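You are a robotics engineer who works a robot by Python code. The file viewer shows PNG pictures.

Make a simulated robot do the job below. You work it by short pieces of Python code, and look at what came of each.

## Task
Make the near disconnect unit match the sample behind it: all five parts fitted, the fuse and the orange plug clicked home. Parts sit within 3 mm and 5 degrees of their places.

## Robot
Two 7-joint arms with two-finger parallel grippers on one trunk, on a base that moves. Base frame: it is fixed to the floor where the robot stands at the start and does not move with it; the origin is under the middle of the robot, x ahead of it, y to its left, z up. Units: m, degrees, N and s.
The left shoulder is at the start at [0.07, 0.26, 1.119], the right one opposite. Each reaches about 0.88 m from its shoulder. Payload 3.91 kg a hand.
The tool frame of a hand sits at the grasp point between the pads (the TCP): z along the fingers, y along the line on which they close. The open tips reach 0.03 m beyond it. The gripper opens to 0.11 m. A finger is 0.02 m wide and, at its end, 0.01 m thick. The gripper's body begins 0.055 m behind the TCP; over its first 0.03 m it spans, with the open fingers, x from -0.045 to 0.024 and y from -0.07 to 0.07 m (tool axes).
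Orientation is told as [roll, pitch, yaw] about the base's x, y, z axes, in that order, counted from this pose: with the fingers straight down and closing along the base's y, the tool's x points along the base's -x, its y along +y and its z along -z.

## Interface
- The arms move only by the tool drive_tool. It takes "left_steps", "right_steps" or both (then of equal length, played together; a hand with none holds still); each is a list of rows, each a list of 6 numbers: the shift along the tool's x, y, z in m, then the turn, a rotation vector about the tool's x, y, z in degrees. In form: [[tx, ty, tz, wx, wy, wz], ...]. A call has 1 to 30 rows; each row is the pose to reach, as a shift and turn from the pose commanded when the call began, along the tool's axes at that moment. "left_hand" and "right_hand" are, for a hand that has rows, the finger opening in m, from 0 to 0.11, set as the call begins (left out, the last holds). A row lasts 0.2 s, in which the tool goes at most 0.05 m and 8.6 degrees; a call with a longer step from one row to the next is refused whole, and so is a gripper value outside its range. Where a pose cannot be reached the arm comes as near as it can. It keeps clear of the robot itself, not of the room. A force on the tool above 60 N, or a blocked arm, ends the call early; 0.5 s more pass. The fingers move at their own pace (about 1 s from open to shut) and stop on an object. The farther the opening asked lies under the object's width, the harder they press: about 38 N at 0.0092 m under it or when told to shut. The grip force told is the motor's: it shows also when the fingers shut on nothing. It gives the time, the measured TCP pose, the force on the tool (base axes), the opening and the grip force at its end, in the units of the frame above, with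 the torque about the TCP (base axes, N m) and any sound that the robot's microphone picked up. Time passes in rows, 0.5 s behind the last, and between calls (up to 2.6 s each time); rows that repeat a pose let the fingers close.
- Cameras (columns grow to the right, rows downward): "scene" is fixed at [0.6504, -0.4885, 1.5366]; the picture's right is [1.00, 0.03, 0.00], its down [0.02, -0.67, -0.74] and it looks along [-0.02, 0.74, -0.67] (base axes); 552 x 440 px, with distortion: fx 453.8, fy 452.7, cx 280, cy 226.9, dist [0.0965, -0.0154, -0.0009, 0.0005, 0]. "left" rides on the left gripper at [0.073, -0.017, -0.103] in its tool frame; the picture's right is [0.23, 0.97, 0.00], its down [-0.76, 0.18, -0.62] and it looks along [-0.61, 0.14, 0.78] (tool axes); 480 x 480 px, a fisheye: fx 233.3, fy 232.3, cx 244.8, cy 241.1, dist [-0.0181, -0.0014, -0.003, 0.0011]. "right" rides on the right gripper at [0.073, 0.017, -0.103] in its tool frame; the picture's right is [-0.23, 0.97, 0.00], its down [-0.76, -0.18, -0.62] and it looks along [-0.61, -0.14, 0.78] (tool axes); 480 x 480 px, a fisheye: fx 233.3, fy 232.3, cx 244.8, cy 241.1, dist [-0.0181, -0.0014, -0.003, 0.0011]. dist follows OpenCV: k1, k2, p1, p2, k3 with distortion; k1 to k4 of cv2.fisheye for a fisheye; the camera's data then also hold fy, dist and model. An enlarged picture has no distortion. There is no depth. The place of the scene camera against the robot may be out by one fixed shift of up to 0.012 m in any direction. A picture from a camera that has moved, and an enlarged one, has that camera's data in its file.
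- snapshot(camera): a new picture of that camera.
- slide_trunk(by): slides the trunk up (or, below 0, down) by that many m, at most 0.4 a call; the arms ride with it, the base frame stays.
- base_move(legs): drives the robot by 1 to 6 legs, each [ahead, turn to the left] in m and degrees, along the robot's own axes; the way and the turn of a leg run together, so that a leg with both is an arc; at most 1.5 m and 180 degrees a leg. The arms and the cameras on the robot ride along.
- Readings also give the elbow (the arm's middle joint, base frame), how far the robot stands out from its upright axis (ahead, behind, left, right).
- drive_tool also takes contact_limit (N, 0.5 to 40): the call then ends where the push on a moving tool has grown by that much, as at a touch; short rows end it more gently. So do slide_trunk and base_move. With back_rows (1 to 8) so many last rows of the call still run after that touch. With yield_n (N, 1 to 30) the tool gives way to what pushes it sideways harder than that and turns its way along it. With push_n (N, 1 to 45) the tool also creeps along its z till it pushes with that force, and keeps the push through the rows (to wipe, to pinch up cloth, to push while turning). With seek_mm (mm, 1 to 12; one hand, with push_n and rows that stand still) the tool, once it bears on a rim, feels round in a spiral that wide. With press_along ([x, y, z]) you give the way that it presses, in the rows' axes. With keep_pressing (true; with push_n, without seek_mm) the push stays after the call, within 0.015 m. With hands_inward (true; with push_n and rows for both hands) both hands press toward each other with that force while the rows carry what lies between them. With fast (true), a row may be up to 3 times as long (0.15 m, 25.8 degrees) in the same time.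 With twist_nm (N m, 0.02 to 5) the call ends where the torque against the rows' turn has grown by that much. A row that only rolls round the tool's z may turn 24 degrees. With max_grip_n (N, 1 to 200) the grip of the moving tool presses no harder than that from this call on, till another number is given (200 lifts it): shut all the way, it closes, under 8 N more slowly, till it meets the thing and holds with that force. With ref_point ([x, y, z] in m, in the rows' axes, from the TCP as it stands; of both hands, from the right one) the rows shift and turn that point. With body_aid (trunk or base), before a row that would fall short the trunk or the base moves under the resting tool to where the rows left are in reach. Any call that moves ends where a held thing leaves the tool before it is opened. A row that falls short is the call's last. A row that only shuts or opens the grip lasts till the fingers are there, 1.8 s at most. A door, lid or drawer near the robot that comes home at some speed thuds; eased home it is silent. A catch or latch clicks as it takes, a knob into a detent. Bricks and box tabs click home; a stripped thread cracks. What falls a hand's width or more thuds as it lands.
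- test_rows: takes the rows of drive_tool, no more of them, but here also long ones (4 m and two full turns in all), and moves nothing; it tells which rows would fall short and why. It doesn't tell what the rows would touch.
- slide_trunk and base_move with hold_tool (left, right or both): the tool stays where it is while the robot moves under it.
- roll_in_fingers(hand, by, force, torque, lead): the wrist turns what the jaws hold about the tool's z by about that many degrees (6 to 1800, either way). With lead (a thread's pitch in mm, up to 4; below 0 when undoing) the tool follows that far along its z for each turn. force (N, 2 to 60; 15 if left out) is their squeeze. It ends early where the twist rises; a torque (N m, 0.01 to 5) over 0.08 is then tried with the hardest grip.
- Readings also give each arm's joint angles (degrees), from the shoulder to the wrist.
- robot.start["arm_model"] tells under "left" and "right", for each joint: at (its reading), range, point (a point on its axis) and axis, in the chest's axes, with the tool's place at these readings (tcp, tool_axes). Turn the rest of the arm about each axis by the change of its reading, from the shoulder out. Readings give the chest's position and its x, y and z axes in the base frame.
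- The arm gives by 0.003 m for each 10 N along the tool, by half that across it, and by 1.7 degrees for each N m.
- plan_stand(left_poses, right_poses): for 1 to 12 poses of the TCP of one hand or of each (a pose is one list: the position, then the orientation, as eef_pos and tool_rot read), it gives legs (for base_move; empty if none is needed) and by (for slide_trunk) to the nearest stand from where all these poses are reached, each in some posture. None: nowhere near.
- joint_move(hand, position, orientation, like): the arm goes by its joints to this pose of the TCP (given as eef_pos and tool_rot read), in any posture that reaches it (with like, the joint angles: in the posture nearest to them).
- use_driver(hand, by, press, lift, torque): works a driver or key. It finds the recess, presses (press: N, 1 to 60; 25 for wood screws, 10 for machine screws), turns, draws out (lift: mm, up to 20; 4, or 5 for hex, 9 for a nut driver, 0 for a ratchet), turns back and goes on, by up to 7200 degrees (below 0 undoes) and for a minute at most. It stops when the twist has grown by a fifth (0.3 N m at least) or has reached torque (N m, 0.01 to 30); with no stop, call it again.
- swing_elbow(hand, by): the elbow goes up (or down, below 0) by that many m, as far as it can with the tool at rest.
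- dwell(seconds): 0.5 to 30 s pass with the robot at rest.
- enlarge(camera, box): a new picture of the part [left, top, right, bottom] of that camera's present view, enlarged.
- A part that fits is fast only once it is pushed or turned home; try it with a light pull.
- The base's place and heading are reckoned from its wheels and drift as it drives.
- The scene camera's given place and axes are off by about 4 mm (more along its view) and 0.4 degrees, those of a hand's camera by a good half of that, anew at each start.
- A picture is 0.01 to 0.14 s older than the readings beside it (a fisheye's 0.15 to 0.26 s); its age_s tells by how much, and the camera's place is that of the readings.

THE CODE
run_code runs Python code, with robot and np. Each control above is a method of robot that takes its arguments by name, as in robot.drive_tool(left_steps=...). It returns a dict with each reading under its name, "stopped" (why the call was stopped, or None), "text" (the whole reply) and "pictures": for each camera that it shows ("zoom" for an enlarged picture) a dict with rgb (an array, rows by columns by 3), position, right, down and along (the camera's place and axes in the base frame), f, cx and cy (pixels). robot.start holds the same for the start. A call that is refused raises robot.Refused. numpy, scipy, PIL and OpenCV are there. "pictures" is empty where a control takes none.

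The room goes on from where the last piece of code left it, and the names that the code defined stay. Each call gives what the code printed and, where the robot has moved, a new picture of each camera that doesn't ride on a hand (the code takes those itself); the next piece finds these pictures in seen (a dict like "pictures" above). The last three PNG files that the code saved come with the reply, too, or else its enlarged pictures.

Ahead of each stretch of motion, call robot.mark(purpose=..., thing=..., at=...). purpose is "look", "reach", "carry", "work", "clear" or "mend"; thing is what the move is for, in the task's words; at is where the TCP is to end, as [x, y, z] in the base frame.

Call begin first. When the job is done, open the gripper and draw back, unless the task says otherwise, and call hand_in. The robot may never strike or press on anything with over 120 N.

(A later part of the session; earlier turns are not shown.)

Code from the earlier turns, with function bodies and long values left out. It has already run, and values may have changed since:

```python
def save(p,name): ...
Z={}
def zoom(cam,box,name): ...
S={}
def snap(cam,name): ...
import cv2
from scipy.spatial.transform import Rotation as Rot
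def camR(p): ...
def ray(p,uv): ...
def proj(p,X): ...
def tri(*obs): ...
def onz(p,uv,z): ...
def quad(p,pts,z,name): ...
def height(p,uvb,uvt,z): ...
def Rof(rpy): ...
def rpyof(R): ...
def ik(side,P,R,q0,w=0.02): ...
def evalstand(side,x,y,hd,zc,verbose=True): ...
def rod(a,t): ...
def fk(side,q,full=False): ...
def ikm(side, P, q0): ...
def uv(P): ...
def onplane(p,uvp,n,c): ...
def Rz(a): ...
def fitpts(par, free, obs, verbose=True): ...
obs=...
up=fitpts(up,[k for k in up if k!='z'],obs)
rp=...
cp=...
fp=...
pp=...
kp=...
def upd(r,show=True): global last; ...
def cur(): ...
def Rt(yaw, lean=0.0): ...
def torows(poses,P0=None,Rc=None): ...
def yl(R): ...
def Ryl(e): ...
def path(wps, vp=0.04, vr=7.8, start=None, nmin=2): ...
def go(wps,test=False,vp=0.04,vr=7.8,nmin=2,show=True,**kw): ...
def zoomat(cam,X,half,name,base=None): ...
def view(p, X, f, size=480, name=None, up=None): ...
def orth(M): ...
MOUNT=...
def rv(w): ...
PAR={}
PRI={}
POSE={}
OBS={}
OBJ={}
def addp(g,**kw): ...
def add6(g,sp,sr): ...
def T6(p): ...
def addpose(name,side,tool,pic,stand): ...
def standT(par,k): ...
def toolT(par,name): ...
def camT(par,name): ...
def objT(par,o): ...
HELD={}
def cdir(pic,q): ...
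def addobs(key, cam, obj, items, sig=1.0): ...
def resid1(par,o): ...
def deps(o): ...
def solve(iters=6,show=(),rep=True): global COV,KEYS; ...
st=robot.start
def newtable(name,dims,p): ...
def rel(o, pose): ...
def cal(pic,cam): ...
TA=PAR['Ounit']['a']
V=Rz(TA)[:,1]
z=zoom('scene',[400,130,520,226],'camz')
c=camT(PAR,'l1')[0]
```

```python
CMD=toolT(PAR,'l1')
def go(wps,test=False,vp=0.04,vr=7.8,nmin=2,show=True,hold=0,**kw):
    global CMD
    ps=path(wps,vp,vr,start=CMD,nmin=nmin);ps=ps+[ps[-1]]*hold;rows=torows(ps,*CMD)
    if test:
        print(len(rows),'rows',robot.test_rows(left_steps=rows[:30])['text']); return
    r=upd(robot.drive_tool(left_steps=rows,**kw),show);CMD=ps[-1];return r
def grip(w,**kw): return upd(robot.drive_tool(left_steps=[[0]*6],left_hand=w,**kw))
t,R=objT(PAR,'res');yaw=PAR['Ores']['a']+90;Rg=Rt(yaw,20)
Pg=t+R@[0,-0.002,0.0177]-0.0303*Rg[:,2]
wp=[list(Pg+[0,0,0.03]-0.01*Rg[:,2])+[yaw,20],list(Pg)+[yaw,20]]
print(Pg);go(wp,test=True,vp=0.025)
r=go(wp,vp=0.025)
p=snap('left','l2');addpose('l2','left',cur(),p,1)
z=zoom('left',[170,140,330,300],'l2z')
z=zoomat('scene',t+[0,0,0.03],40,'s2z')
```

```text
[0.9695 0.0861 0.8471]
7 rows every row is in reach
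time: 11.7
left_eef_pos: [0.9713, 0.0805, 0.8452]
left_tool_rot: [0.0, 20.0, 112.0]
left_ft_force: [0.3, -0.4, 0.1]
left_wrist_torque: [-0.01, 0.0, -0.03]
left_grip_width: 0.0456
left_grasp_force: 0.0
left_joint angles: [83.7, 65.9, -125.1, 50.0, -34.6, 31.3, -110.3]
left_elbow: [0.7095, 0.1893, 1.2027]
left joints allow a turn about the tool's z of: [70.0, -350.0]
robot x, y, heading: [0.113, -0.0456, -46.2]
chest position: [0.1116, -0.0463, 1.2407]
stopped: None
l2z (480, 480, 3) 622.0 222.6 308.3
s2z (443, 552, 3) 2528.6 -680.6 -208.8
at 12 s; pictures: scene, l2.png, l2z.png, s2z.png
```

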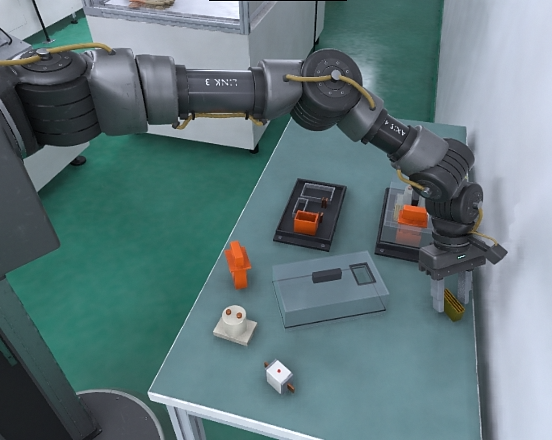

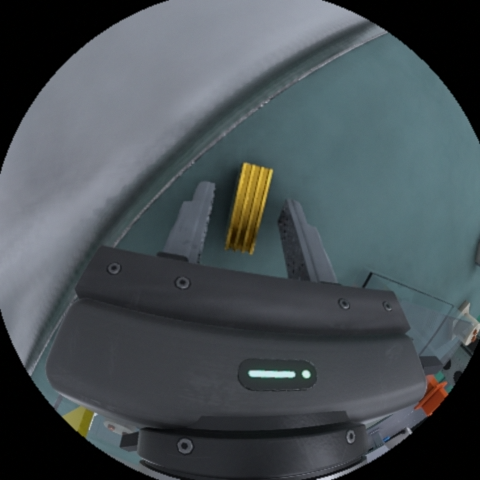

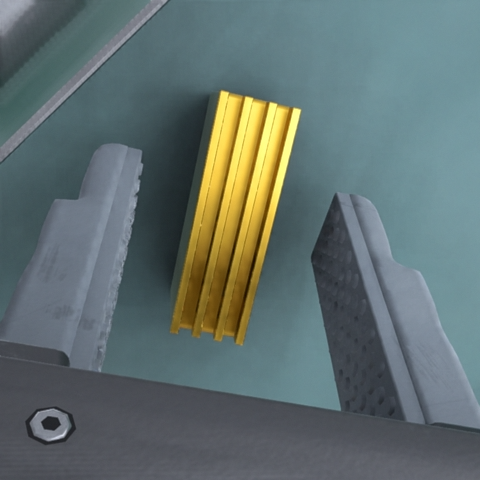

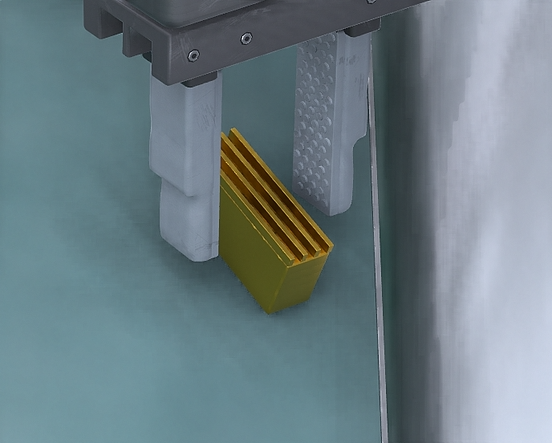

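```python
z=Z['l2z'];addobs('l2_res','l2','res',[(z,'W,-L,H',(220.5,90)),(z,'-W,-L,H',(301,109)),(z,'-W,L,H',(242.5,346)),(z,'W,L,H',(170,332))],0.8)
OBJ['hand2']=('tool','Dhand','l2')
z=Z['s2z'];addobs('s_hand2','scene','hand2',[(z,'sx,s2,sz',(194,55.5)),(z,'sx,s1,sz',(246.5,38.5))],0.7)
solve(4,show=['T','S1','Cscene','Cleft','Dhand','Dres','Ores','Pl1','Pl2'])
t,r=rel('res','l2');print(t,r); print('tip in res frame',r.T@(np.array([0,0,PAR['Dhand']['fz']])-t)); print(toolT(PAR,'l2')[0],CMD[0])
```

```text
rms {'s_unit': 0.3, 's_res': 0.6, 's_cont': 0.5, 's_fuse': 0.5, 's_plug': 0.3, 's_cov': 0.7, 's_cov2': 0.4, 'r_cont': 0.7, 'r_fuse': 0.5, 'r_unit': 0.6, 'r_plug': 0.4, 'l0_plug': 0.6, 'l1_res': 0.5, 'l1_fuse': 0.7, 'l1_cont': 1.1, 'l1_cov': 0.7, 'l1_hand': 0.3, 'l1_scr': 0.3, 's_hand1': 0.3, 's_hand1f': 0.4, 'l2_res': 0.6, 's_hand2': 0.6}
T z=0.8001(0.0014)
S1 x=0.0001(0.0020) y=0.0031(0.0023) a=0.1426(0.2036)
Cscene tx=0.0052(0.0025) ty=-0.0010(0.0027) tz=-0.0017(0.0027) rx=-0.3347(0.1208) ry=0.1763(0.1528) rz=0.3397(0.1341)
Cleft tx=0.0009(0.0005) ty=-0.0024(0.0002) tz=-0.0015(0.0011) rx=-0.1369(0.1219) ry=-0.0036(0.0994) rz=0.0491(0.0817)
Dhand fx=0.0099(0.0002) fz=0.0307(0.0012) fo=0.0008(0.0002) sx=0.0240(0.0004) sz=-0.0638(0.0011) s1=0.0252(0.0001) s2=0.0459(0.0003)
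Dres w=0.0087(0.0003) l=0.0280(0.0002) h=0.0267(0.0007) H=0.0311(0.0004) W=0.0089(0.0001) L=0.0280(0.0001)
Ores x=0.9742(0.0021) y=0.0779(0.0020) a=22.1580(0.2344)
Pl1 tx=0.0003(0.0004) ty=0.0004(0.0004) tz=-0.0002(0.0005) rx=-0.0171(0.0749) ry=0.0355(0.0653) rz=-0.0548(0.0741)
Pl2 tx=-0.0003(0.0004) ty=-0.0003(0.0004) tz=0.0004(0.0005) rx=0.0338(0.0766) ry=0.0333(0.0768) rz=0.0459(0.0763)
[-0.0081 -0.0005  0.0463] [[ 0.0009 -0.9397  0.3419]
 [-1.     -0.0008  0.0005]
 [-0.0002 -0.3419 -0.9397]]
tip in res frame [-0.0005 -0.0023  0.0174]
[0.9706 0.0854 0.8464] [0.9695 0.0861 0.8471]
at 12 s; pictures: none, as the robot has not moved
```

```python
CMD=toolT(PAR,'l2')
r=grip(0.0)
p=snap('left','l3');z=zoom('left',[185,145,305,265],'l3z')
tu,Ru=objT(PAR,'unit');D=PAR['Dunit'];print(tu,{k:round(v,4) for k,v in D.items()})
def up_(x,y,z): return tu+Ru@[x,y,z]
def tp(o,z): return objT(PAR,o)[0]+[0,0,z]
PS={'res_over':(up_(D['ex'],D['ey']+0.02,0.15),TA+90,20),'res_put':(up_(D['ex'],D['ey']+0.008,0.054),TA+90,20),
'cont_over':(tp('cont',0.14),70,0),'cont_pick':(tp('cont',0.05),70,0),'cont_over2':(up_(0,D['cy'],0.13),TA+90,0),'cont_put':(up_(0,D['cy'],0.057),TA+90,0),
'fuse_pick':(tp('fuse',0.04),136,0),'fuse_put':(up_(D['fx'],D['fy'],0.047),TA+90,0),'cov_pick':(tp('cov2',0.095),193,0),'cov_over':(up_(0,0,0.18),TA+90,0),
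'plug_over':(tp('plug',0.2),108,0),'plug_pick':(tp('plug',0.10),108,0),'plug_over2':(up_(0,D['sy'],0.2),TA+180,0)}
for hd in (-16,-12,-8,-4):
    print(hd);q=np.array([105,50,-115,100,-65,10,-100.])
    for k,(P,yaw,le) in PS.items():
        q,e,a,m=ik('left',Rz(hd).T@(P-[0.113,-0.043,1.2407]),Rz(hd).T@Rt(yaw,le),np.r_[q[:6],-200+yaw-hd]);print('  ',k,q.round(0),round(e,4),round(m))
```

```text
time: 12.7
left_eef_pos: [0.9709, 0.0807, 0.8453]
left_tool_rot: [0.0, 20.0, 112.0]
left_ft_force: [0.1, -0.4, 0.1]
left_mean force: [0.01, -0.01, 0.11]
left_wrist_torque: [0.05, 0.03, -0.02]
left_grip_width: 0.0169
left_grasp_force: 37.8
left_joint angles: [83.8, 66.0, -125.0, 50.2, -34.7, 31.2, -110.4]
left_elbow: [0.7096, 0.1921, 1.2036]
left joints allow a turn about the tool's z of: [70.0, -350.0]
robot x, y, heading: [0.113, -0.0456, -46.2]
chest position: [0.1117, -0.0462, 1.2407]
stopped: None
l3z (480, 480, 3) 853.5 238.9 387.8
[0.7169 0.368  0.8001] {'pw': np.float64(0.066), 'pl': np.float64(0.1222), 'ph': np.float64(0.0071), 'rw': np.float64(0.064), 'rl': np.float64(0.1057), 'rh': np.float64(0.021), 'cx': np.float64(-0.0002), 'cy': np.float64(0.065), 'cw': np.float64(0.0392), 'cl': np.float64(0.0281), 'ch': np.float64(0.019), 'ex': np.float64(-0.0295), 'ey': np.float64(-0.0042), 'ew': np.float64(0.013), 'el': np.float64(0.0321), 'sx': np.float64(-0.0002), 'sy': np.float64(-0.0674), 'sw': np.float64(0.0252), 'sl': np.float64(0.0167), 'sh': np.float64(0.0452), 'fx': np.float64(0.0249), 'fy': np.float64(-0.0042), 'fw': np.float64(0.006), 'fl': np.float64(0.0349), 'fi': np.float64(0.0223), 'fh': np.float64(0.0306)}
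-16
   res_over [ 110.   73. -128.   80.  -69.   29. -171.] 0.0 1
   res_put [  90.   70. -121.   76.  -55.   27. -169.] 0.0 3
   cont_over [ 104.   25. -119.  126.  -64.   -3.  -86.] 0.0 18
   cont_pick [  89.   24. -119.  118.  -64.  -14.  -94.] 0.0 20
   cont_over2 [ 106.   66. -129.   75.  -69.   12. -169.] 0.0 3
   cont_put [  93.   64. -125.   71.  -60.   11. -169.] 0.0 3
   fuse_pick [  88.   11. -116.   87.  -63.   -1.  -41.] 0.0 21
   fuse_put [  90.   60. -120.   77.  -60.    7. -160.] 0.0 12
   cov_pick [  95.   34. -118.   88.  -65.    5.   -7.] 0.0 19
   cov_over [ 117.   65. -130.   90.  -74.   11. -156.] 0.0 10
   plug_over [ 117.   46. -124.  139.  -67.    3.  -58.] 0.0 5
   plug_pick [  98.   46. -121.  132.  -67.  -13.  -64.] 0.0 12
   plug_over2 [ 119.   61. -129.  101.  -74.   11.  -52.] 0.0 10
-12
   res_over [ 108.   65. -129.   77.  -65.   32. -169.] 0.0 3
   res_put [  91.   63. -124.   74.  -53.   29. -167.] 0.0 5
   cont_over [ 104.   20. -119.  122.  -63.   -1.  -89.] 0.0 21
   cont_pick [  90.   20. -119.  114.  -63.  -12.  -96.] 0.0 21
   cont_over2 [ 105.   59. -130.   72.  -66.   15. -168.] 0.0 4
   cont_put [  93.   57. -127.   67.  -58.   14. -168.] 0.0 4
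   fuse_pick [  87.    5. -116.   81.  -64.    1.  -45.] 0.0 20
   fuse_put [  90.   52. -122.   73.  -59.    9. -159.] 0.0 13
   cov_pick [  95.   27. -118.   82.  -65.    8.   -9.] 0.0 19
   cov_over [ 114.   58. -130.   87.  -71.   13. -155.] 0.0 13
   plug_over [ 116.   41. -122.  135.  -66.    4.  -60.] 0.0 9
   plug_pick [  98.   40. -121.  128.  -66.  -11.  -66.] 0.0 16
   plug_over2 [ 116.   55. -128.   98.  -72.   13.  -52.] 0.0 12
-8
   res_over [ 106.   58. -130.   74.  -62.   35. -167.] 0.0 5
   res_put [  91.   55. -127.   70.  -51.   31. -166.] 0.0 6
   cont_over [ 104.   15. -118.  118.  -62.    1.  -92.] 0.0 22
   cont_pick [  90.   15. -119.  110.  -63.   -9.  -99.] 0.0 21
   cont_over2 [ 104.   51. -131.   69.  -64.   19. -167.] 0.0 5
   cont_put [  93.   49. -129.   63.  -56.   17. -167.] 0.0 5
   fuse_pick [  87.   -1. -116.   75.  -64.    3.  -49.] 0.0 20
   fuse_put [  91.   45. -124.   68.  -58.   12. -159.] 0.0 13
   cov_pick [  94.   21. -118.   76.  -65.   10.  -12.] 0.0 19
   cov_over [ 111.   51. -129.   83.  -69.   16. -156.] 0.0 15
   plug_over [ 115.   35. -121.  131.  -65.    5.  -63.] 0.0 13
   plug_pick [  98.   35. -120.  125.  -65.   -9.  -68.] 0.0 19
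   plug_over2 [ 114.   48. -127.   94.  -70.   14.  -53.] 0.0 14
-4
   res_over [ 105.   50. -132.   71.  -59.   38. -166.] 0.0 6
   res_put [  92.   48. -129.   66.  -49.   35. -165.] 0.0 7
   cont_over [ 104.   11. -118.  114.  -62.    3.  -95.] 0.0 22
   cont_pick [  90.   10. -118.  106.  -63.   -7. -102.] 0.0 21
   cont_over2 [ 102.   43. -133.   64.  -62.   22. -167.] 0.0 5
   cont_put [  92.   42. -132.   58.  -55.   21. -167.] 0.0 5
   fuse_pick [  86.   -6. -115.   69.  -65.    5.  -53.] 0.0 17
   fuse_put [  90.   37. -126.   63.  -57.   16. -160.] 0.0 12
   cov_pick [  94.   14. -119.   70.  -65.   13.  -15.] 0.0 19
   cov_over [ 110.   44. -130.   79.  -67.   19. -156.] 0.0 16
   plug_over [ 114.   30. -120.  127.  -64.    6.  -65.] 0.0 17
   plug_pick [  98.   30. -120.  121.  -64.   -7.  -71.] 0.0 20
   plug_over2 [ 112.   41. -126.   89.  -69.   16.  -54.] 0.0 15
at 13 s; pictures: scene, l3.png, l3z.png
```

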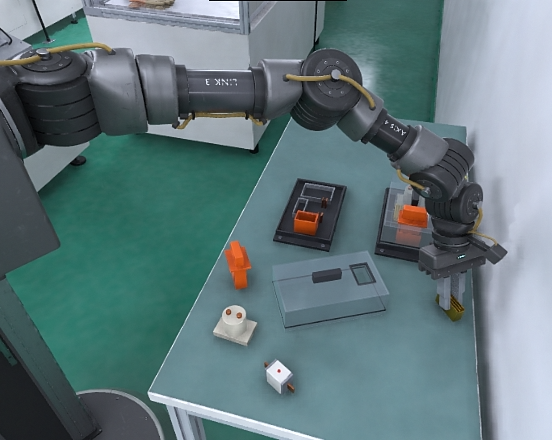

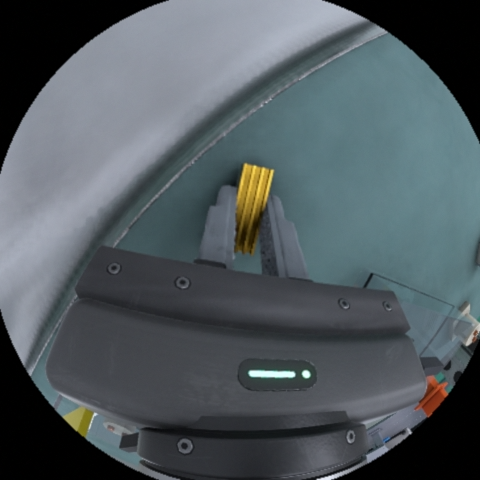

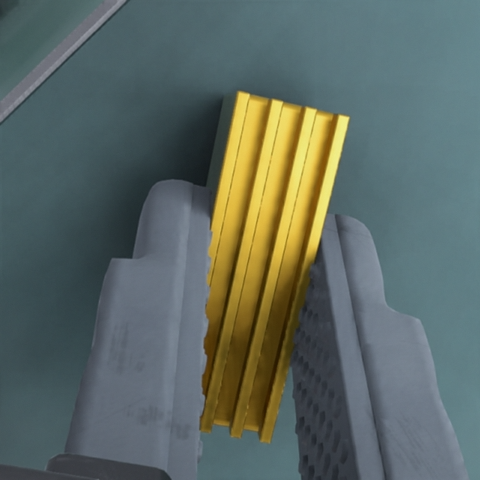

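```python
c0=np.array([0.113,-0.043,0])
def back(P,a=-40): return c0+Rz(a)@(P-c0)
Plook=up_(D['ex'],D['ey']+0.02,0.14);Pput=up_(D['ex'],D['ey']+0.008,0.054)
y0=yl(CMD[1])[0]
wp=[list(CMD[0]+[-0.005,0,0.035])+[y0,20],list(CMD[0]+[-0.045,-0.02,0.10])+[y0-15,20],list(back(Plook)+[0,0,0.01])+[TA+90-40,20]]
print(np.array(wp))
go(wp,test=True);go(wp+[list(back(Pput))+[TA+90-40-2,20]],test=True)
t,R=objT(PAR,'cov2');print([ (t+R@[a*0.058,b*0.1,0.062]) for a in(-1,1) for b in (-1,1)])
```

```text
[[  0.9656   0.0854   0.8814 112.2149  20.    ]
 [  0.9256   0.0654   0.9464  97.2149  20.    ]
 [  0.8354  -0.0831   0.9501  35.7484  20.    ]]
13 rows every row is in reach
16 rows every row is in reach
[array([0.8482, 0.0628, 0.8621]), array([0.6536, 0.0167, 0.8621]), array([0.8215, 0.1757, 0.8621]), array([0.6269, 0.1296, 0.8621])]
at 13 s; pictures: scene
```

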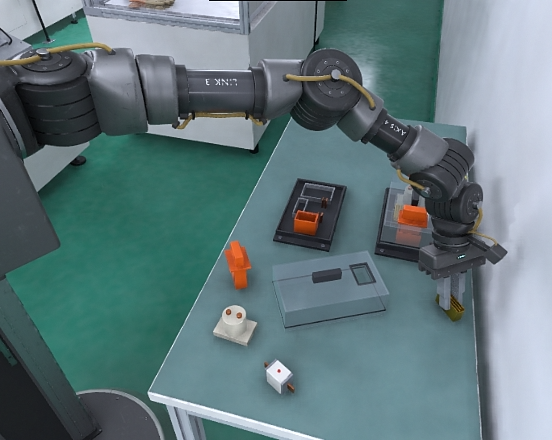

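```python
addpose('l3','left',cur(),S['l3'],1)
robot.mark(purpose='carry',thing='resistor',at=[float(x) for x in Pput])
Plook=up_(D['ex'],D['ey']+0.06,0.15)
wp=[list(CMD[0]+[-0.005,0,0.035])+[y0,20],list(CMD[0]+[-0.045,-0.02,0.095])+[y0-15,20],list(back(Plook,-37))+[TA+90-37,20]]
print(np.array(wp))
rows=torows(path(wp,start=CMD),*CMD);tx=robot.test_rows(left_steps=rows)['text'];print(tx)
if 'every row' in tx:
    r=go(wp)
    if r['stopped'] is None and 0.014<r['left_grip_width']<0.02:
        r=upd(robot.base_move(legs=[[0,37]]))
        p=snap('left','l4')
        z=zoomat('left',up_(0,0,0.02),110,'l4z')
```

```text
[[  0.9656   0.0854   0.8814 112.2149  20.    ]
 [  0.9256   0.0654   0.9414  97.2149  20.    ]
 [  0.8677  -0.0202   0.9501  38.7484  20.    ]]
every row is in reach
time: 15.8
left_eef_pos: [0.868, -0.0268, 0.9505]
left_tool_rot: [-0.2, 19.6, 38.5]
left_ft_force: [-0.1, -1.2, 0.3]
left_wrist_torque: [0.01, -0.02, -0.01]
left_grip_width: 0.0169
left_grasp_force: 37.9
left_joint angles: [107.9, 56.6, -138.6, 66.0, -60.0, 41.6, -173.4]
left_elbow: [0.7219, 0.134, 1.2891]
left joints allow a turn about the tool's z of: [0.0, -360.0]
robot x, y, heading: [0.113, -0.0456, -46.2]
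chest position: [0.1114, -0.0467, 1.2403]
stopped: None
time: 18.6
left_eef_pos: [0.7059, 0.4234, 0.9486]
left_tool_rot: [-0.1, 19.7, 75.3]
left_ft_force: [-0.5, 0.1, 0.0]
left_wrist_torque: [0.02, 0.02, -0.01]
left_grip_width: 0.0169
left_grasp_force: 38.2
left_joint angles: [107.8, 56.6, -138.7, 65.8, -59.8, 41.7, -173.3]
left_elbow: [0.491, 0.4614, 1.289]
robot x, y, heading: [0.1143, -0.0467, -9.4]
chest position: [0.1114, -0.0469, 1.2403]
stopped: None
l4z (480, 480, 3) 296.4 300.1 456.8
at 19 s; pictures: scene, l4.png, l4z.png
```

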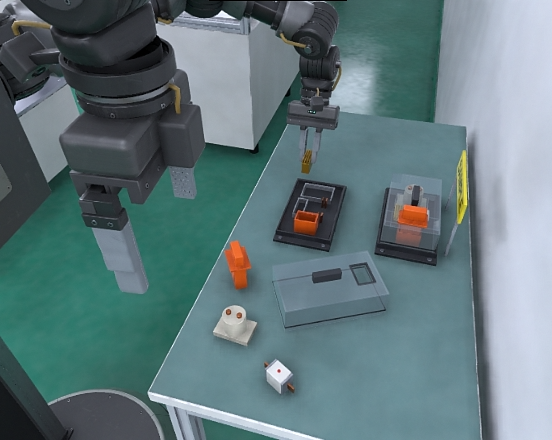

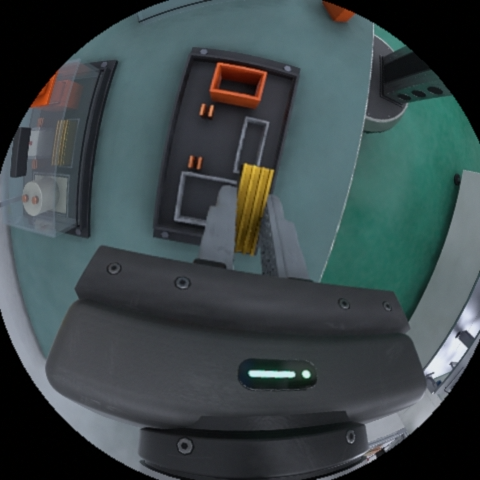

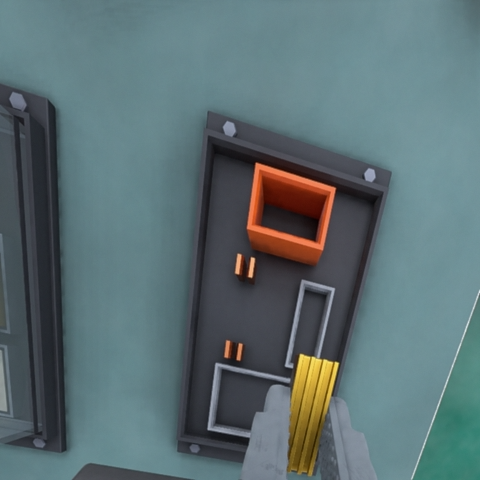

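```python
addp('S2',x=(0,0.005),y=(0.003,0.005),a=(0.1,0.8))
addpose('l4','left',cur(),S['l4'],2)
zoom('left',[192,45,277,130],'l4a');zoom('left',[208,105,298,195],'l4b');zoom('left',[148,148,248,248],'l4c');
```

```text
l4a (480, 480, 3) 719.9 286.0 855.1
l4b (480, 480, 3) 993.6 197.9 679.9
l4c (480, 480, 3) 985.5 464.9 448.9
at 19 s; pictures: l4a.png, l4b.png, l4c.png
```

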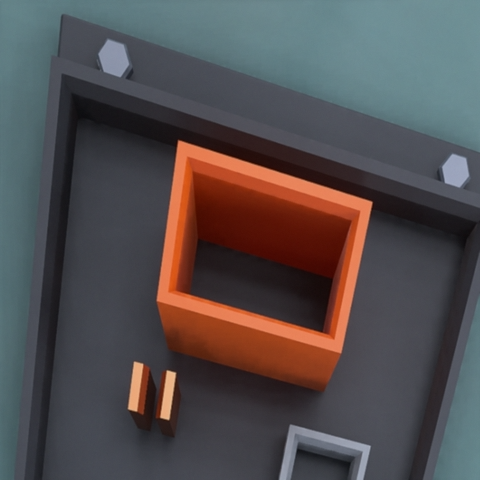

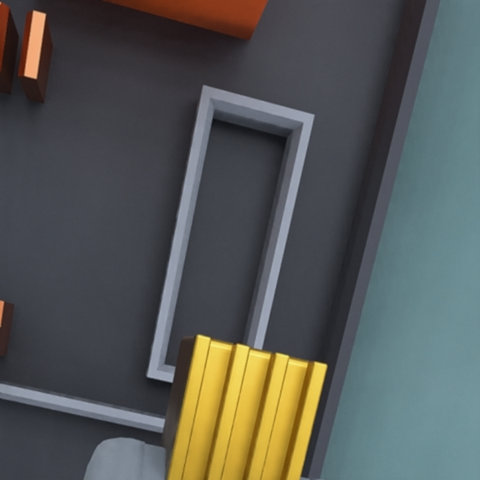

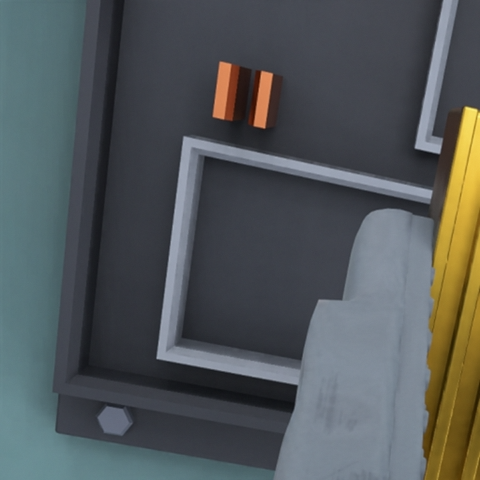

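```python
zoom('left',[185,145,305,265],'l4d');zoom('scene',[262,100,362,180],'s4');
z=zoom('left',[8,70,118,240],'l4s');
```

```text
l4d (480, 480, 3) 853.5 238.9 387.8
s4 (443, 552, 3) 2513.7 99.6 700.3
l4s (480, 480, 3) 224.4 481.0 481.0
at 19 s; pictures: l4d.png, s4.png, l4s.png
```

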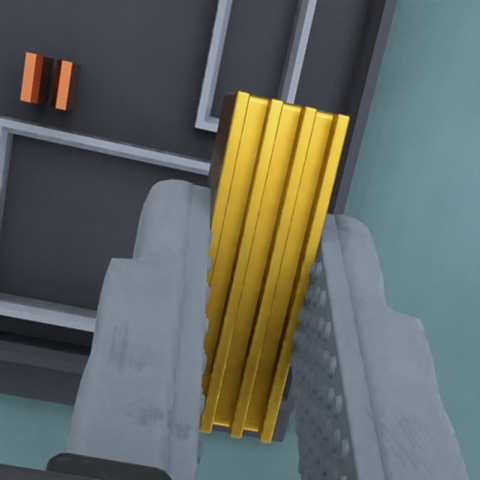

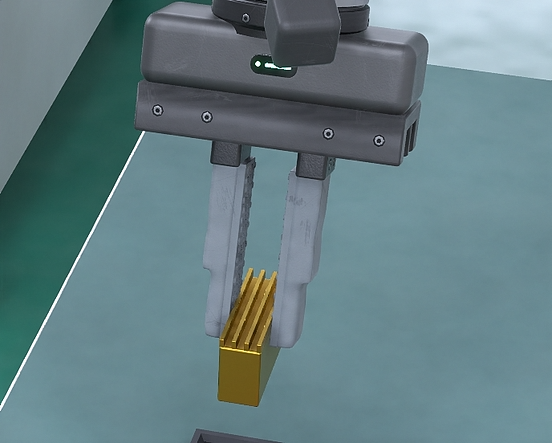

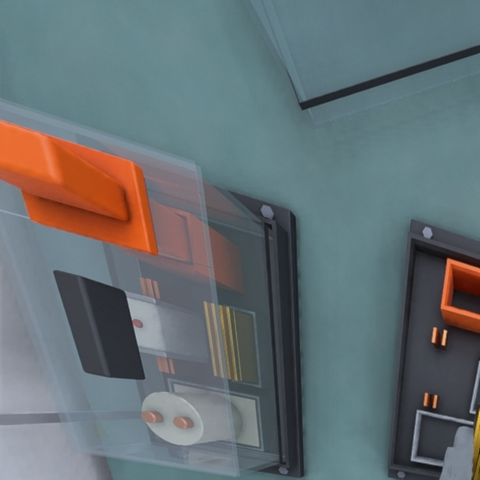

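```python
a,b,c=Z['l4a'],Z['l4b'],Z['l4c']
addobs('l4_unit','l4','unit',[(a,'sx+sw,sy-sl,sh',(178,141)),(a,'sx-sw,sy-sl,sh',(373,202)),(a,'sx-sw,sy+sl,sh',(341,353)),(a,'sx+sw,sy+sl,sh',(157,302)),(a,'sx-sw,sy+sl,ph',(322,392)),(a,'sx+sw,sy+sl,ph',(169,348)),(a,'pw,-pl,ph',(61,14)),(a,'rw,-rl,rh',(52,55)),
(b,'ex+ew,ey-el,ch',(203,85)),(b,'ex-ew,ey-el,ch',(314,115)),(b,'ex+ew,ey+el,ch',(147,377)),
(c,'cx+cw,cy-cl,ch',(184,136)),(c,'cx+cw,cy+cl,ch',(157,358)),(c,'rw,rl,rh',(52,391)),(c,'pw,pl,ph',(55,432)),(c,'fx+fw,fy+fi,fh',(220,62)),(c,'fx+fw,fy+fl,fh',(213,118)),(c,'fx-fw,fy+fi,fh',(274,73)),(c,'fx-fw,fy+fl,fh',(265,128)),
(a,'fx+fw,fy-fl,fh',(135,362)),(a,'fx+fw,fy-fi,fh',(128,410)),(a,'fx-fw,fy-fl,fh',(176,373)),(a,'fx-fw,fy-fi,fh',(169,421))],0.8)
def hold(name,dims,t,r,sp=0.001,sr=0.6):
    HELD['H'+name]=(t,r);add6('H'+name,sp,sr)
t,r=rel('res','l2');t[1]=0;hold('res','Dres',t,r)
OBJ['res4']=('held','Dres','l4','Hres');OBJ['hand4']=('tool','Dhand','l4')
z=Z['l4d'];addobs('l4_res','l4','res4',[(z,'W,-L,H',(238,91)),(z,'-W,-L,H',(349,116)),(z,'-W,L,H',(270,443))],0.8)
z=Z['s4'];addobs('s_res4','scene','res4',[(z,'-w,-l,0',(218,401)),(z,'w,-l,0',(258,407)),(z,'-w,-l,h',(219,348)),(z,'w,-l,h',(260,354))],0.8)
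addobs('s_hand4','scene','hand4',[(z,'sx,s2,sz',(158,110.5)),(z,'sx,s1,sz',(206.5,117)),(z,'sx,-s1,sz',(328,133.5)),(z,'sx,-s2,sz',(379,140.5))],0.7)
solve(6,show=['T','S1','S2','Cscene','Cleft','Dhand','Dunit','Ounit','Hres','Pl4'])
def inunit(o):
    tu,Ru=objT(PAR,'unit');t,R=objT(PAR,o);return Ru.T@(t-tu),Rot.from_matrix(Ru.T@R).as_rotvec(degrees=True)
def unc(fn):
    v0=np.concatenate(fn());J=[]
    for a,b in KEYS:
        v=PAR[a][b];h=PRI[(a,b)][1]*1e-4;PAR[a][b]=v+h;J.append((np.concatenate(fn())-v0)/h);PAR[a][b]=v
    J=np.array(J).T;return v0,np.sqrt(np.diag(J@COV@J.T))
print(unc(lambda:inunit('res4')))
```

```text
rms {'s_unit': 0.5, 's_res': 0.6, 's_cont': 0.5, 's_fuse': 0.5, 's_plug': 0.3, 's_cov': 0.7, 's_cov2': 0.4, 'r_cont': 0.7, 'r_fuse': 0.4, 'r_unit': 0.6, 'r_plug': 0.4, 'l0_plug': 0.6, 'l1_res': 0.5, 'l1_fuse': 0.7, 'l1_cont': 1.1, 'l1_cov': 0.7, 'l1_hand': 0.4, 'l1_scr': 0.3, 's_hand1': 0.3, 's_hand1f': 0.4, 'l2_res': 0.7, 's_hand2': 0.7, 'l4_unit': 0.6, 'l4_res': 0.2, 's_res4': 0.3, 's_hand4': 0.4}
T z=0.7995(0.0009)
S1 x=-0.0000(0.0019) y=0.0033(0.0022) a=0.1823(0.1929)
S2 x=0.0000(0.0018) y=0.0006(0.0023) a=0.2275(0.2000)
Cscene tx=0.0037(0.0023) ty=0.0003(0.0024) tz=-0.0006(0.0023) rx=-0.4510(0.0700) ry=0.2238(0.1412) rz=0.2741(0.1239)
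Cleft tx=0.0006(0.0004) ty=-0.0025(0.0002) tz=-0.0016(0.0008) rx=0.0377(0.0959) ry=0.0792(0.0768) rz=0.0756(0.0782)
Dhand fx=0.0099(0.0002) fz=0.0310(0.0008) fo=0.0009(0.0002) sx=0.0237(0.0003) sz=-0.0637(0.0008) s1=0.0252(0.0001) s2=0.0460(0.0002)
Dunit pw=0.0660(0.0002) pl=0.1220(0.0004) ph=0.0073(0.0003) rw=0.0639(0.0002) rl=0.1056(0.0004) rh=0.0209(0.0004) cx=-0.0000(0.0002) cy=0.0643(0.0003) cw=0.0391(0.0002) cl=0.0280(0.0002) ch=0.0193(0.0004) ex=-0.0291(0.0002) ey=-0.0047(0.0002) ew=0.0131(0.0001) el=0.0321(0.0002) sx=-0.0001(0.0001) sy=-0.0677(0.0003) sw=0.0251(0.0001) sl=0.0169(0.0001) sh=0.0457(0.0004) fx=0.0250(0.0001) fy=-0.0047(0.0002) fw=0.0060(0.0001) fl=0.0347(0.0002) fi=0.0224(0.0001) fh=0.0310(0.0004)
Ounit x=0.7162(0.0018) y=0.3681(0.0017) a=-14.2689(0.1813)
Hres tx=0.0001(0.0003) ty=0.0003(0.0004) tz=0.0001(0.0008) rx=0.1185(0.4747) ry=-0.1799(0.4029) rz=0.1932(0.1952)
Pl4 tx=0.0000(0.0006) ty=-0.0000(0.0006) tz=0.0004(0.0004) rx=-0.0380(0.0747) ry=0.0528(0.0665) rz=0.0077(0.0783)
(array([-0.0259,  0.0451,  0.1041,  0.3963, -0.2554,  0.0298]), array([0.0003, 0.0004, 0.0006, 0.4792, 0.4066, 0.1891]))
at 19 s; pictures: none, as the robot has not moved
```

```python
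PRI[('Hres','rx')]=(0,0.15);PRI[('Hres','ry')]=(0,0.15);solve(3,rep=False)
def toolfor(o,pos,yaw=0):
    # tool pose that puts held object o at pos in the unit's frame
    t,r=rel(o,OBJ[o][2]);tu,Ru=objT(PAR,'unit');R=Ru@Rz(yaw)@r.T;P=tu+Ru@np.array(pos)-R@t
    e=yl(R);e[0]%=360
    return list(P)+list(e)
D=PAR['Dunit'];CMD=toolT(PAR,'l4')
wp=[toolfor('res4',[D['ex'],D['ey']+0.004,0.05]),toolfor('res4',[D['ex'],D['ey'],0.024])];print(np.array(wp))
def tgo(wp,**kw):
    rows=torows(path(wp,kw.get('vp',0.04),kw.get('vr',7.8),start=CMD),*CMD);tx=robot.test_rows(left_steps=rows)['text'];print(len(rows),tx)
    if 'every row' not in tx: raise Exception('not in reach')
    return go(wp,**kw)
r=tgo(wp,vp=0.025)
p=snap('left','l5');addpose('l5','left',cur(),p,2)
zoom('left',[165,85,315,235],'l5a');zoom('left',[150,170,300,290],'l5b');zoom('scene',[272,165,342,221],'s5');
```

```text
[[ 0.6899  0.3823  0.8957 75.5858 20.0031  0.0536]
 [ 0.6889  0.3785  0.8697 75.5858 20.0031  0.0536]]
6 every row is in reach
time: 20.2
left_eef_pos: [0.6906, 0.3753, 0.8688]
left_tool_rot: [-0.2, 20.1, 75.4]
left_ft_force: [-0.2, 0.1, -0.9]
left_wrist_torque: [0.0, -0.01, 0.03]
left_grip_width: 0.0169
left_grasp_force: 37.8
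left_joint angles: [96.1, 57.1, -132.0, 73.0, -49.5, 32.7, -164.1]
left_elbow: [0.4964, 0.4636, 1.2443]
left joints allow a turn about the tool's z of: [10.0, -350.0]
robot x, y, heading: [0.1143, -0.0467, -9.4]
chest position: [0.1114, -0.0466, 1.2403]
stopped: None
l5a (480, 480, 3) 581.6 256.4 495.1
l5b (480, 480, 3) 688.1 307.9 277.7
s5 (443, 552, 3) 3582.7 63.4 488.8
at 20 s; pictures: scene, l5a.png, l5b.png, s5.png
```

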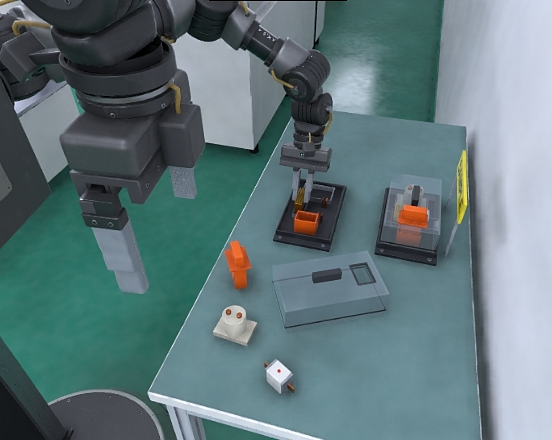

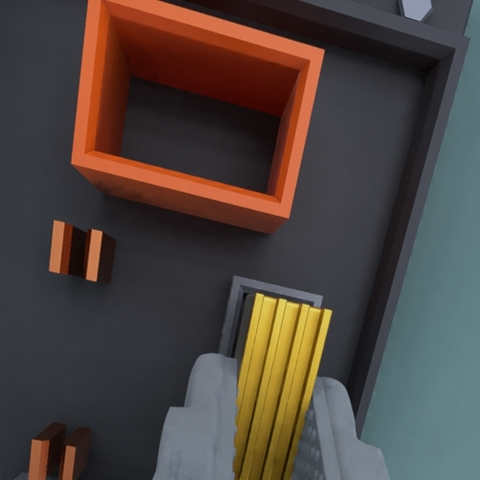

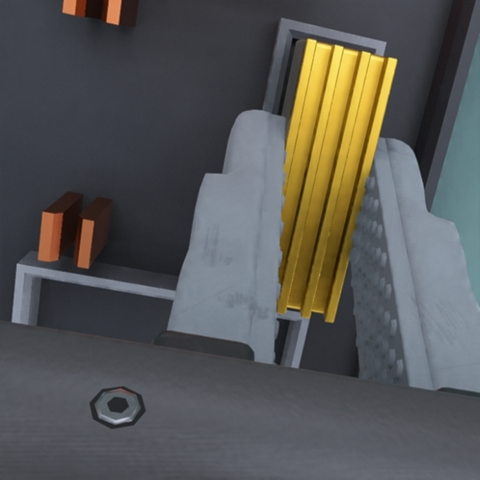

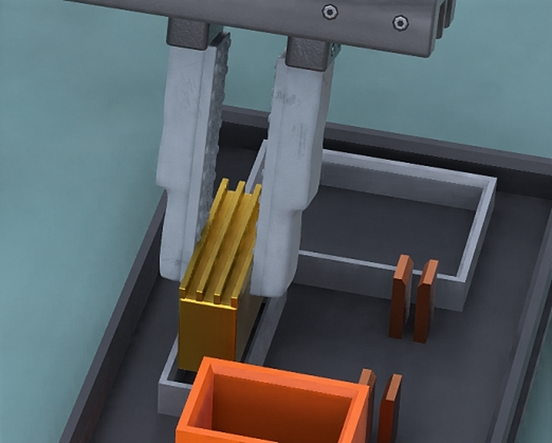

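```python
a,b,z=Z['l5a'],Z['l5b'],Z['s5']
addobs('l5_unit','l5','unit',[(a,'sx-sw,sy-sl,sh',(325,49.5)),(a,'sx-sw,sy+sl,sh',(289,218.5)),(a,'sx+sw,sy+sl,sh',(71,164)),(a,'-rw,-rl,rh',(470,38)),(a,'ex+ew,ey-el,ch',(233.5,275.5)),(a,'ex-ew,ey-el,ch',(322.5,295.5)),
(a,'fx+fw,fy-fl,fh',(54.5,220.5)),(a,'fx+fw,fy-fi,fh',(49.5,271.5)),(a,'fx-fw,fy-fl,fh',(103,231)),(a,'fx-fw,fy-fi,fh',(97,281.5)),
(b,'ex+ew,ey-el,ch',(281,18)),(b,'ex-ew,ey-el,ch',(386,41.5)),(b,'cx+cw,cy-cl,ch',(16.5,263.5)),(b,'fx+fw,fy+fi,fh',(42,210)),(b,'fx+fw,fy+fl,fh',(38,259.5)),(b,'fx-fw,fy+fi,fh',(94,220)),(b,'fx-fw,fy+fl,fh',(88.5,267.5))],0.8)
OBJ['res5']=('held','Dres','l5','Hres');OBJ['hand5']=('tool','Dhand','l5')
addobs('l5_res','l5','res5',[(b,'W,-L,H',(307,38.5)),(b,'-W,-L,H',(397,58.5)),(b,'-W,L,H',(333,322))],0.8)
addobs('s_res5','scene','res5',[(z,'-w,-l,0',(178,369)),(z,'-w,-l,h',(179.5,298.5)),(z,'w,-l,h',(237,308))],0.8)
addobs('s_hand5','scene','hand5',[(z,'sx,-s1,sz',(330,11.5)),(z,'sx,-s2,sz',(401,22.5))],0.7)
solve(5,show=['T','S2','Cleft','Dunit','Hres','Pl5'])
print(unc(lambda:inunit('res5')),D['ex'],D['ey'])
```

```text
rms {'s_unit': 0.7, 's_res': 0.5, 's_cont': 0.5, 's_fuse': 0.5, 's_plug': 0.3, 's_cov': 0.7, 's_cov2': 0.4, 'r_cont': 0.7, 'r_fuse': 0.4, 'r_unit': 0.6, 'r_plug': 0.4, 'l0_plug': 0.6, 'l1_res': 0.5, 'l1_fuse': 0.8, 'l1_cont': 1.0, 'l1_cov': 0.7, 'l1_hand': 0.4, 'l1_scr': 0.4, 's_hand1': 0.5, 's_hand1f': 0.4, 'l2_res': 0.7, 's_hand2': 0.8, 'l4_unit': 0.6, 'l4_res': 0.3, 's_res4': 0.5, 's_hand4': 0.5, 'l5_unit': 0.8, 'l5_res': 0.3, 's_res5': 1.5, 's_hand5': 1.7}
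T z=0.7993(0.0009)
S2 x=0.0001(0.0016) y=0.0008(0.0022) a=0.2327(0.1941)
Cleft tx=0.0008(0.0004) ty=-0.0027(0.0002) tz=-0.0019(0.0008) rx=0.0217(0.0910) ry=0.1206(0.0734) rz=0.0671(0.0774)
Dunit pw=0.0660(0.0002) pl=0.1221(0.0004) ph=0.0074(0.0003) rw=0.0639(0.0002) rl=0.1056(0.0004) rh=0.0209(0.0004) cx=-0.0000(0.0002) cy=0.0643(0.0003) cw=0.0391(0.0002) cl=0.0281(0.0002) ch=0.0193(0.0004) ex=-0.0290(0.0002) ey=-0.0048(0.0002) ew=0.0131(0.0001) el=0.0321(0.0001) sx=-0.0001(0.0001) sy=-0.0678(0.0003) sw=0.0250(0.0001) sl=0.0169(0.0001) sh=0.0458(0.0004) fx=0.0250(0.0001) fy=-0.0049(0.0002) fw=0.0060(0.0001) fl=0.0346(0.0001) fi=0.0224(0.0001) fh=0.0311(0.0004)
Hres tx=0.0001(0.0001) ty=0.0002(0.0004) tz=-0.0000(0.0008) rx=0.0062(0.1465) ry=-0.0648(0.1420) rz=0.2818(0.1580)
Pl5 tx=-0.0001(0.0004) ty=0.0002(0.0004) tz=0.0001(0.0004) rx=0.0518(0.0760) ry=0.1146(0.0691) rz=-0.0001(0.0659)
(array([-0.029 , -0.0048,  0.0239, -0.0373, -0.1265,  0.1831]), array([0.0002, 0.0002, 0.0005, 0.1646, 0.1571, 0.1542])) -0.02901574613829741 -0.004805310537028775
at 20 s; pictures: none, as the robot has not moved
```

```python
CMD=toolT(PAR,'l5')
def down(dzs,dxy=(0,0),**kw):
    # straight vertical rows (cumulative drops), with a sideways trim in the unit's axes
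    global CMD
    tu,Ru=objT(PAR,'unit');ps=[(CMD[0]+Ru@[dxy[0],dxy[1],-d],CMD[1]) for d in dzs]
    r=upd(robot.drive_tool(left_steps=torows(ps,*CMD),**kw));CMD=ps[-1];return r
def truecur():
    st,sR=standT(PAR,2);P,R=cur();return sR@P+st,sR@R
r=down([0.004,0.008,0.012,0.0145,0.016,0.017,0.018],contact_limit=5)
print(truecur()[0]-toolT(PAR,'l5')[0])
zoom('scene',[272,165,342,221],'s6');
```

```text
time: 22.4
left_eef_pos: [0.6912, 0.3757, 0.8523]
left_tool_rot: [-0.2, 20.1, 75.4]
left_ft_force: [-0.3, -0.5, -0.1]
left_wrist_torque: [0.02, 0.01, -0.01]
left_grip_width: 0.0169
left_grasp_force: 37.1
left_joint angles: [93.6, 56.5, -131.7, 71.5, -47.6, 32.8, -164.2]
left_elbow: [0.4978, 0.4617, 1.2358]
left joints allow a turn about the tool's z of: [10.0, -350.0]
robot x, y, heading: [0.1143, -0.0467, -9.4]
chest position: [0.1111, -0.0467, 1.2403]
stopped in row 7 (left hand): the force on the tool changed by as much as was asked; the commanded pose now lies on the row's line, as far along as the tool got
stopped: stopped in row 7 (left hand): the force on the tool changed by as much as was asked; the commanded pose now lies on the row's line, as far along as the tool got
[ 0.0004  0.0004 -0.0172]
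s6 (443, 552, 3) 3582.7 63.4 488.8
at 22 s; pictures: scene, s6.png
```

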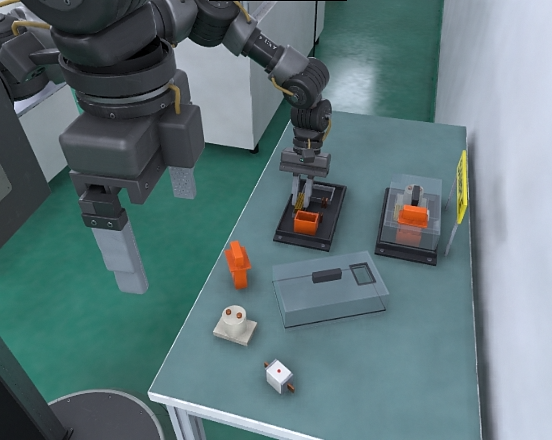

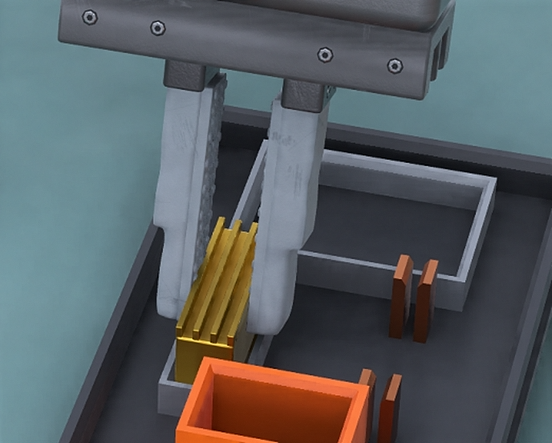

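```python
CMD=(toolT(PAR,'l5')[0]-[0,0,0.0168],CMD[1])
robot.mark(purpose='clear',thing='resistor',at=[float(x) for x in CMD[0]+[0,0,0.06]])
r=grip(0.032)
tc,Rc_=objT(PAR,'cont');yc=PAR['Ocont']['a']+180;e=yl(CMD[1])
robot.mark(purpose='reach',thing='contactor',at=[float(x) for x in tc+[0,0,0.052]])
wp=[list(CMD[0]+[0,0,0.05])+list(e),list(CMD[0]+[-0.015,-0.05,0.10])+[e[0]+12,17,0],[0.585,0.13,0.962,yc-20,4,0],list(tc+[0,0,0.14])+[yc,0,0]]
r=tgo(wp)
p=snap('left','l7');addpose('l7','left',cur(),p,2)
zoomat('left',tc+[0,0,0.025],60,'l7z');zoom('scene',[272,180,342,236],'s7');
```

```text
time: 22.9
left_eef_pos: [0.6913, 0.376, 0.8519]
left_tool_rot: [-0.2, 20.1, 75.4]
left_ft_force: [0.0, -0.1, -0.1]
left_mean force: [0.05, -0.11, 0.34]
left_wrist_torque: [0.0, 0.03, 0.0]
left_grip_width: 0.0319
left_grasp_force: 0.0
left_joint angles: [93.5, 56.4, -131.7, 71.5, -47.6, 32.8, -164.2]
left_elbow: [0.4978, 0.4617, 1.2358]
left joints allow a turn about the tool's z of: [10.0, -350.0]
robot x, y, heading: [0.1143, -0.0467, -9.4]
chest position: [0.1113, -0.0466, 1.2403]
stopped: None
15 every row is in reach
time: 26.4
left_eef_pos: [0.5586, 0.0179, 0.9398]
left_tool_rot: [-0.2, -0.3, 160.2]
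left_ft_force: [-0.1, 0.5, 0.0]
left_wrist_torque: [-0.02, 0.0, 0.03]
left_grip_width: 0.0319
left_grasp_force: 0.0
left_joint angles: [100.5, 18.1, -113.7, 118.9, -67.6, -0.5, -2.0]
left_elbow: [0.5984, 0.2307, 1.295]
left joints allow a turn about the tool's z of: [170.0, -170.0]
robot x, y, heading: [0.1143, -0.0467, -9.4]
chest position: [0.1119, -0.0464, 1.2419]
stopped: None
l7z (480, 480, 3) 760.9 251.3 545.8
s7 (443, 552, 3) 3582.7 63.4 370.4
at 26 s; pictures: scene, l7.png, l7z.png, s7.png
```

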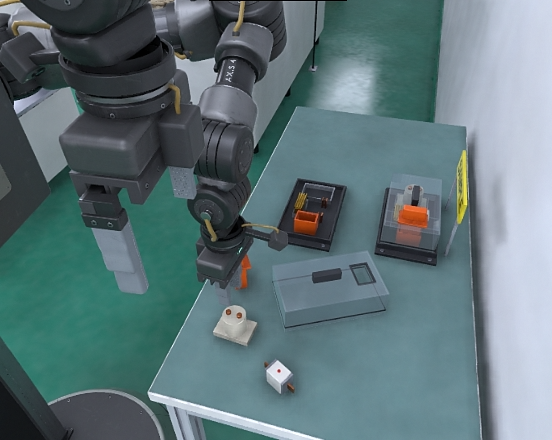

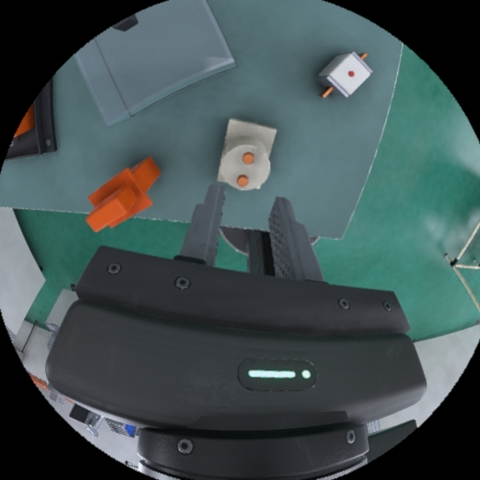

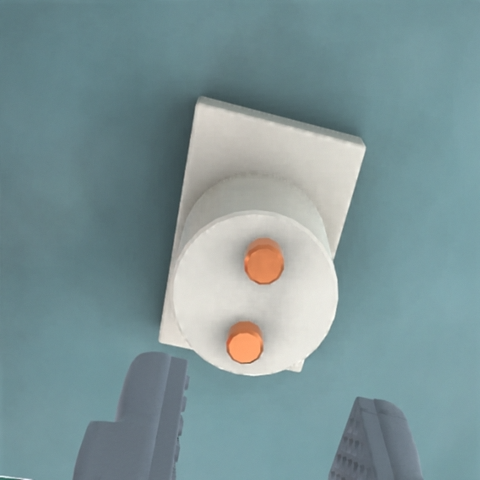

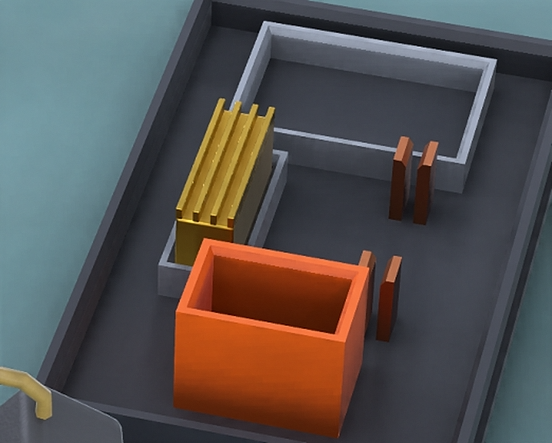

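```python
z=Z['l7z']
addobs('l7_cont','l7','cont',[(z,'w,l,h',(196,103)),(z,'w,-l,h',(366,148)),(z,'-w,l,h',(159,342)),(z,'-w,-l,h',(301,372)),(z,'w,l,0',(199,95)),(z,'w,-l,0',(362,138)),(z,'t,0,H',(264,265)),(z,'-t,0,H',(244.5,346))],0.8)
solve(5,show=['T','S2','Cleft','Dcont','Ocont','Pl7'])
print(rel('cont','l7'))
cz=cal(z,'l7');print('dia',np.linalg.norm(onz(cz,(174,296),0.7993+0.05)-onz(cz,(338,293),0.7993+0.05)))
zoom('left',[310,40,380,110],'l7f');zoom('left',[80,150,170,240],'l7p');zoom('left',[100,20,245,130],'l7c');
```

```text
rms {'s_unit': 0.7, 's_res': 0.5, 's_cont': 0.7, 's_fuse': 0.5, 's_plug': 0.4, 's_cov': 0.7, 's_cov2': 0.4, 'r_cont': 0.8, 'r_fuse': 0.2, 'r_unit': 0.6, 'r_plug': 0.4, 'l0_plug': 0.6, 'l1_res': 0.5, 'l1_fuse': 0.8, 'l1_cont': 0.9, 'l1_cov': 0.7, 'l1_hand': 0.3, 'l1_scr': 0.4, 's_hand1': 0.5, 's_hand1f': 0.4, 'l2_res': 0.7, 's_hand2': 0.8, 'l4_unit': 0.6, 'l4_res': 0.3, 's_res4': 0.5, 's_hand4': 0.5, 'l5_unit': 0.8, 'l5_res': 0.3, 's_res5': 1.5, 's_hand5': 1.7, 'l7_cont': 0.6}
T z=0.7996(0.0008)
S2 x=-0.0008(0.0015) y=0.0003(0.0018) a=0.1665(0.1832)
Cleft tx=0.0005(0.0004) ty=-0.0026(0.0001) tz=-0.0018(0.0008) rx=0.0282(0.0867) ry=0.1152(0.0698) rz=0.0400(0.0666)
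Dcont w=0.0350(0.0001) l=0.0241(0.0001) h=0.0107(0.0004) t=0.0110(0.0001) H=0.0549(0.0004)
Ocont x=0.5590(0.0013) y=0.0204(0.0012) a=-19.4510(0.2290)
Pl7 tx=-0.0003(0.0005) ty=-0.0002(0.0005) tz=0.0005(0.0005) rx=0.0032(0.0752) ry=-0.0073(0.0766) rz=-0.0217(0.0772)
(array([ 0.0019, -0.0015,  0.1414]), array([[ 1.    , -0.0048, -0.0046],
       [-0.0048, -1.    , -0.0038],
       [-0.0045,  0.0038, -1.    ]]))
dia 0.04288641795531782
l7f (480, 480, 3) 562.9 -137.3 851.3
l7p (480, 480, 3) 797.0 744.8 448.7
l7c (480, 480, 3) 223.7 479.6 479.6
at 26 s; pictures: l7f.png, l7p.png, l7c.png
```

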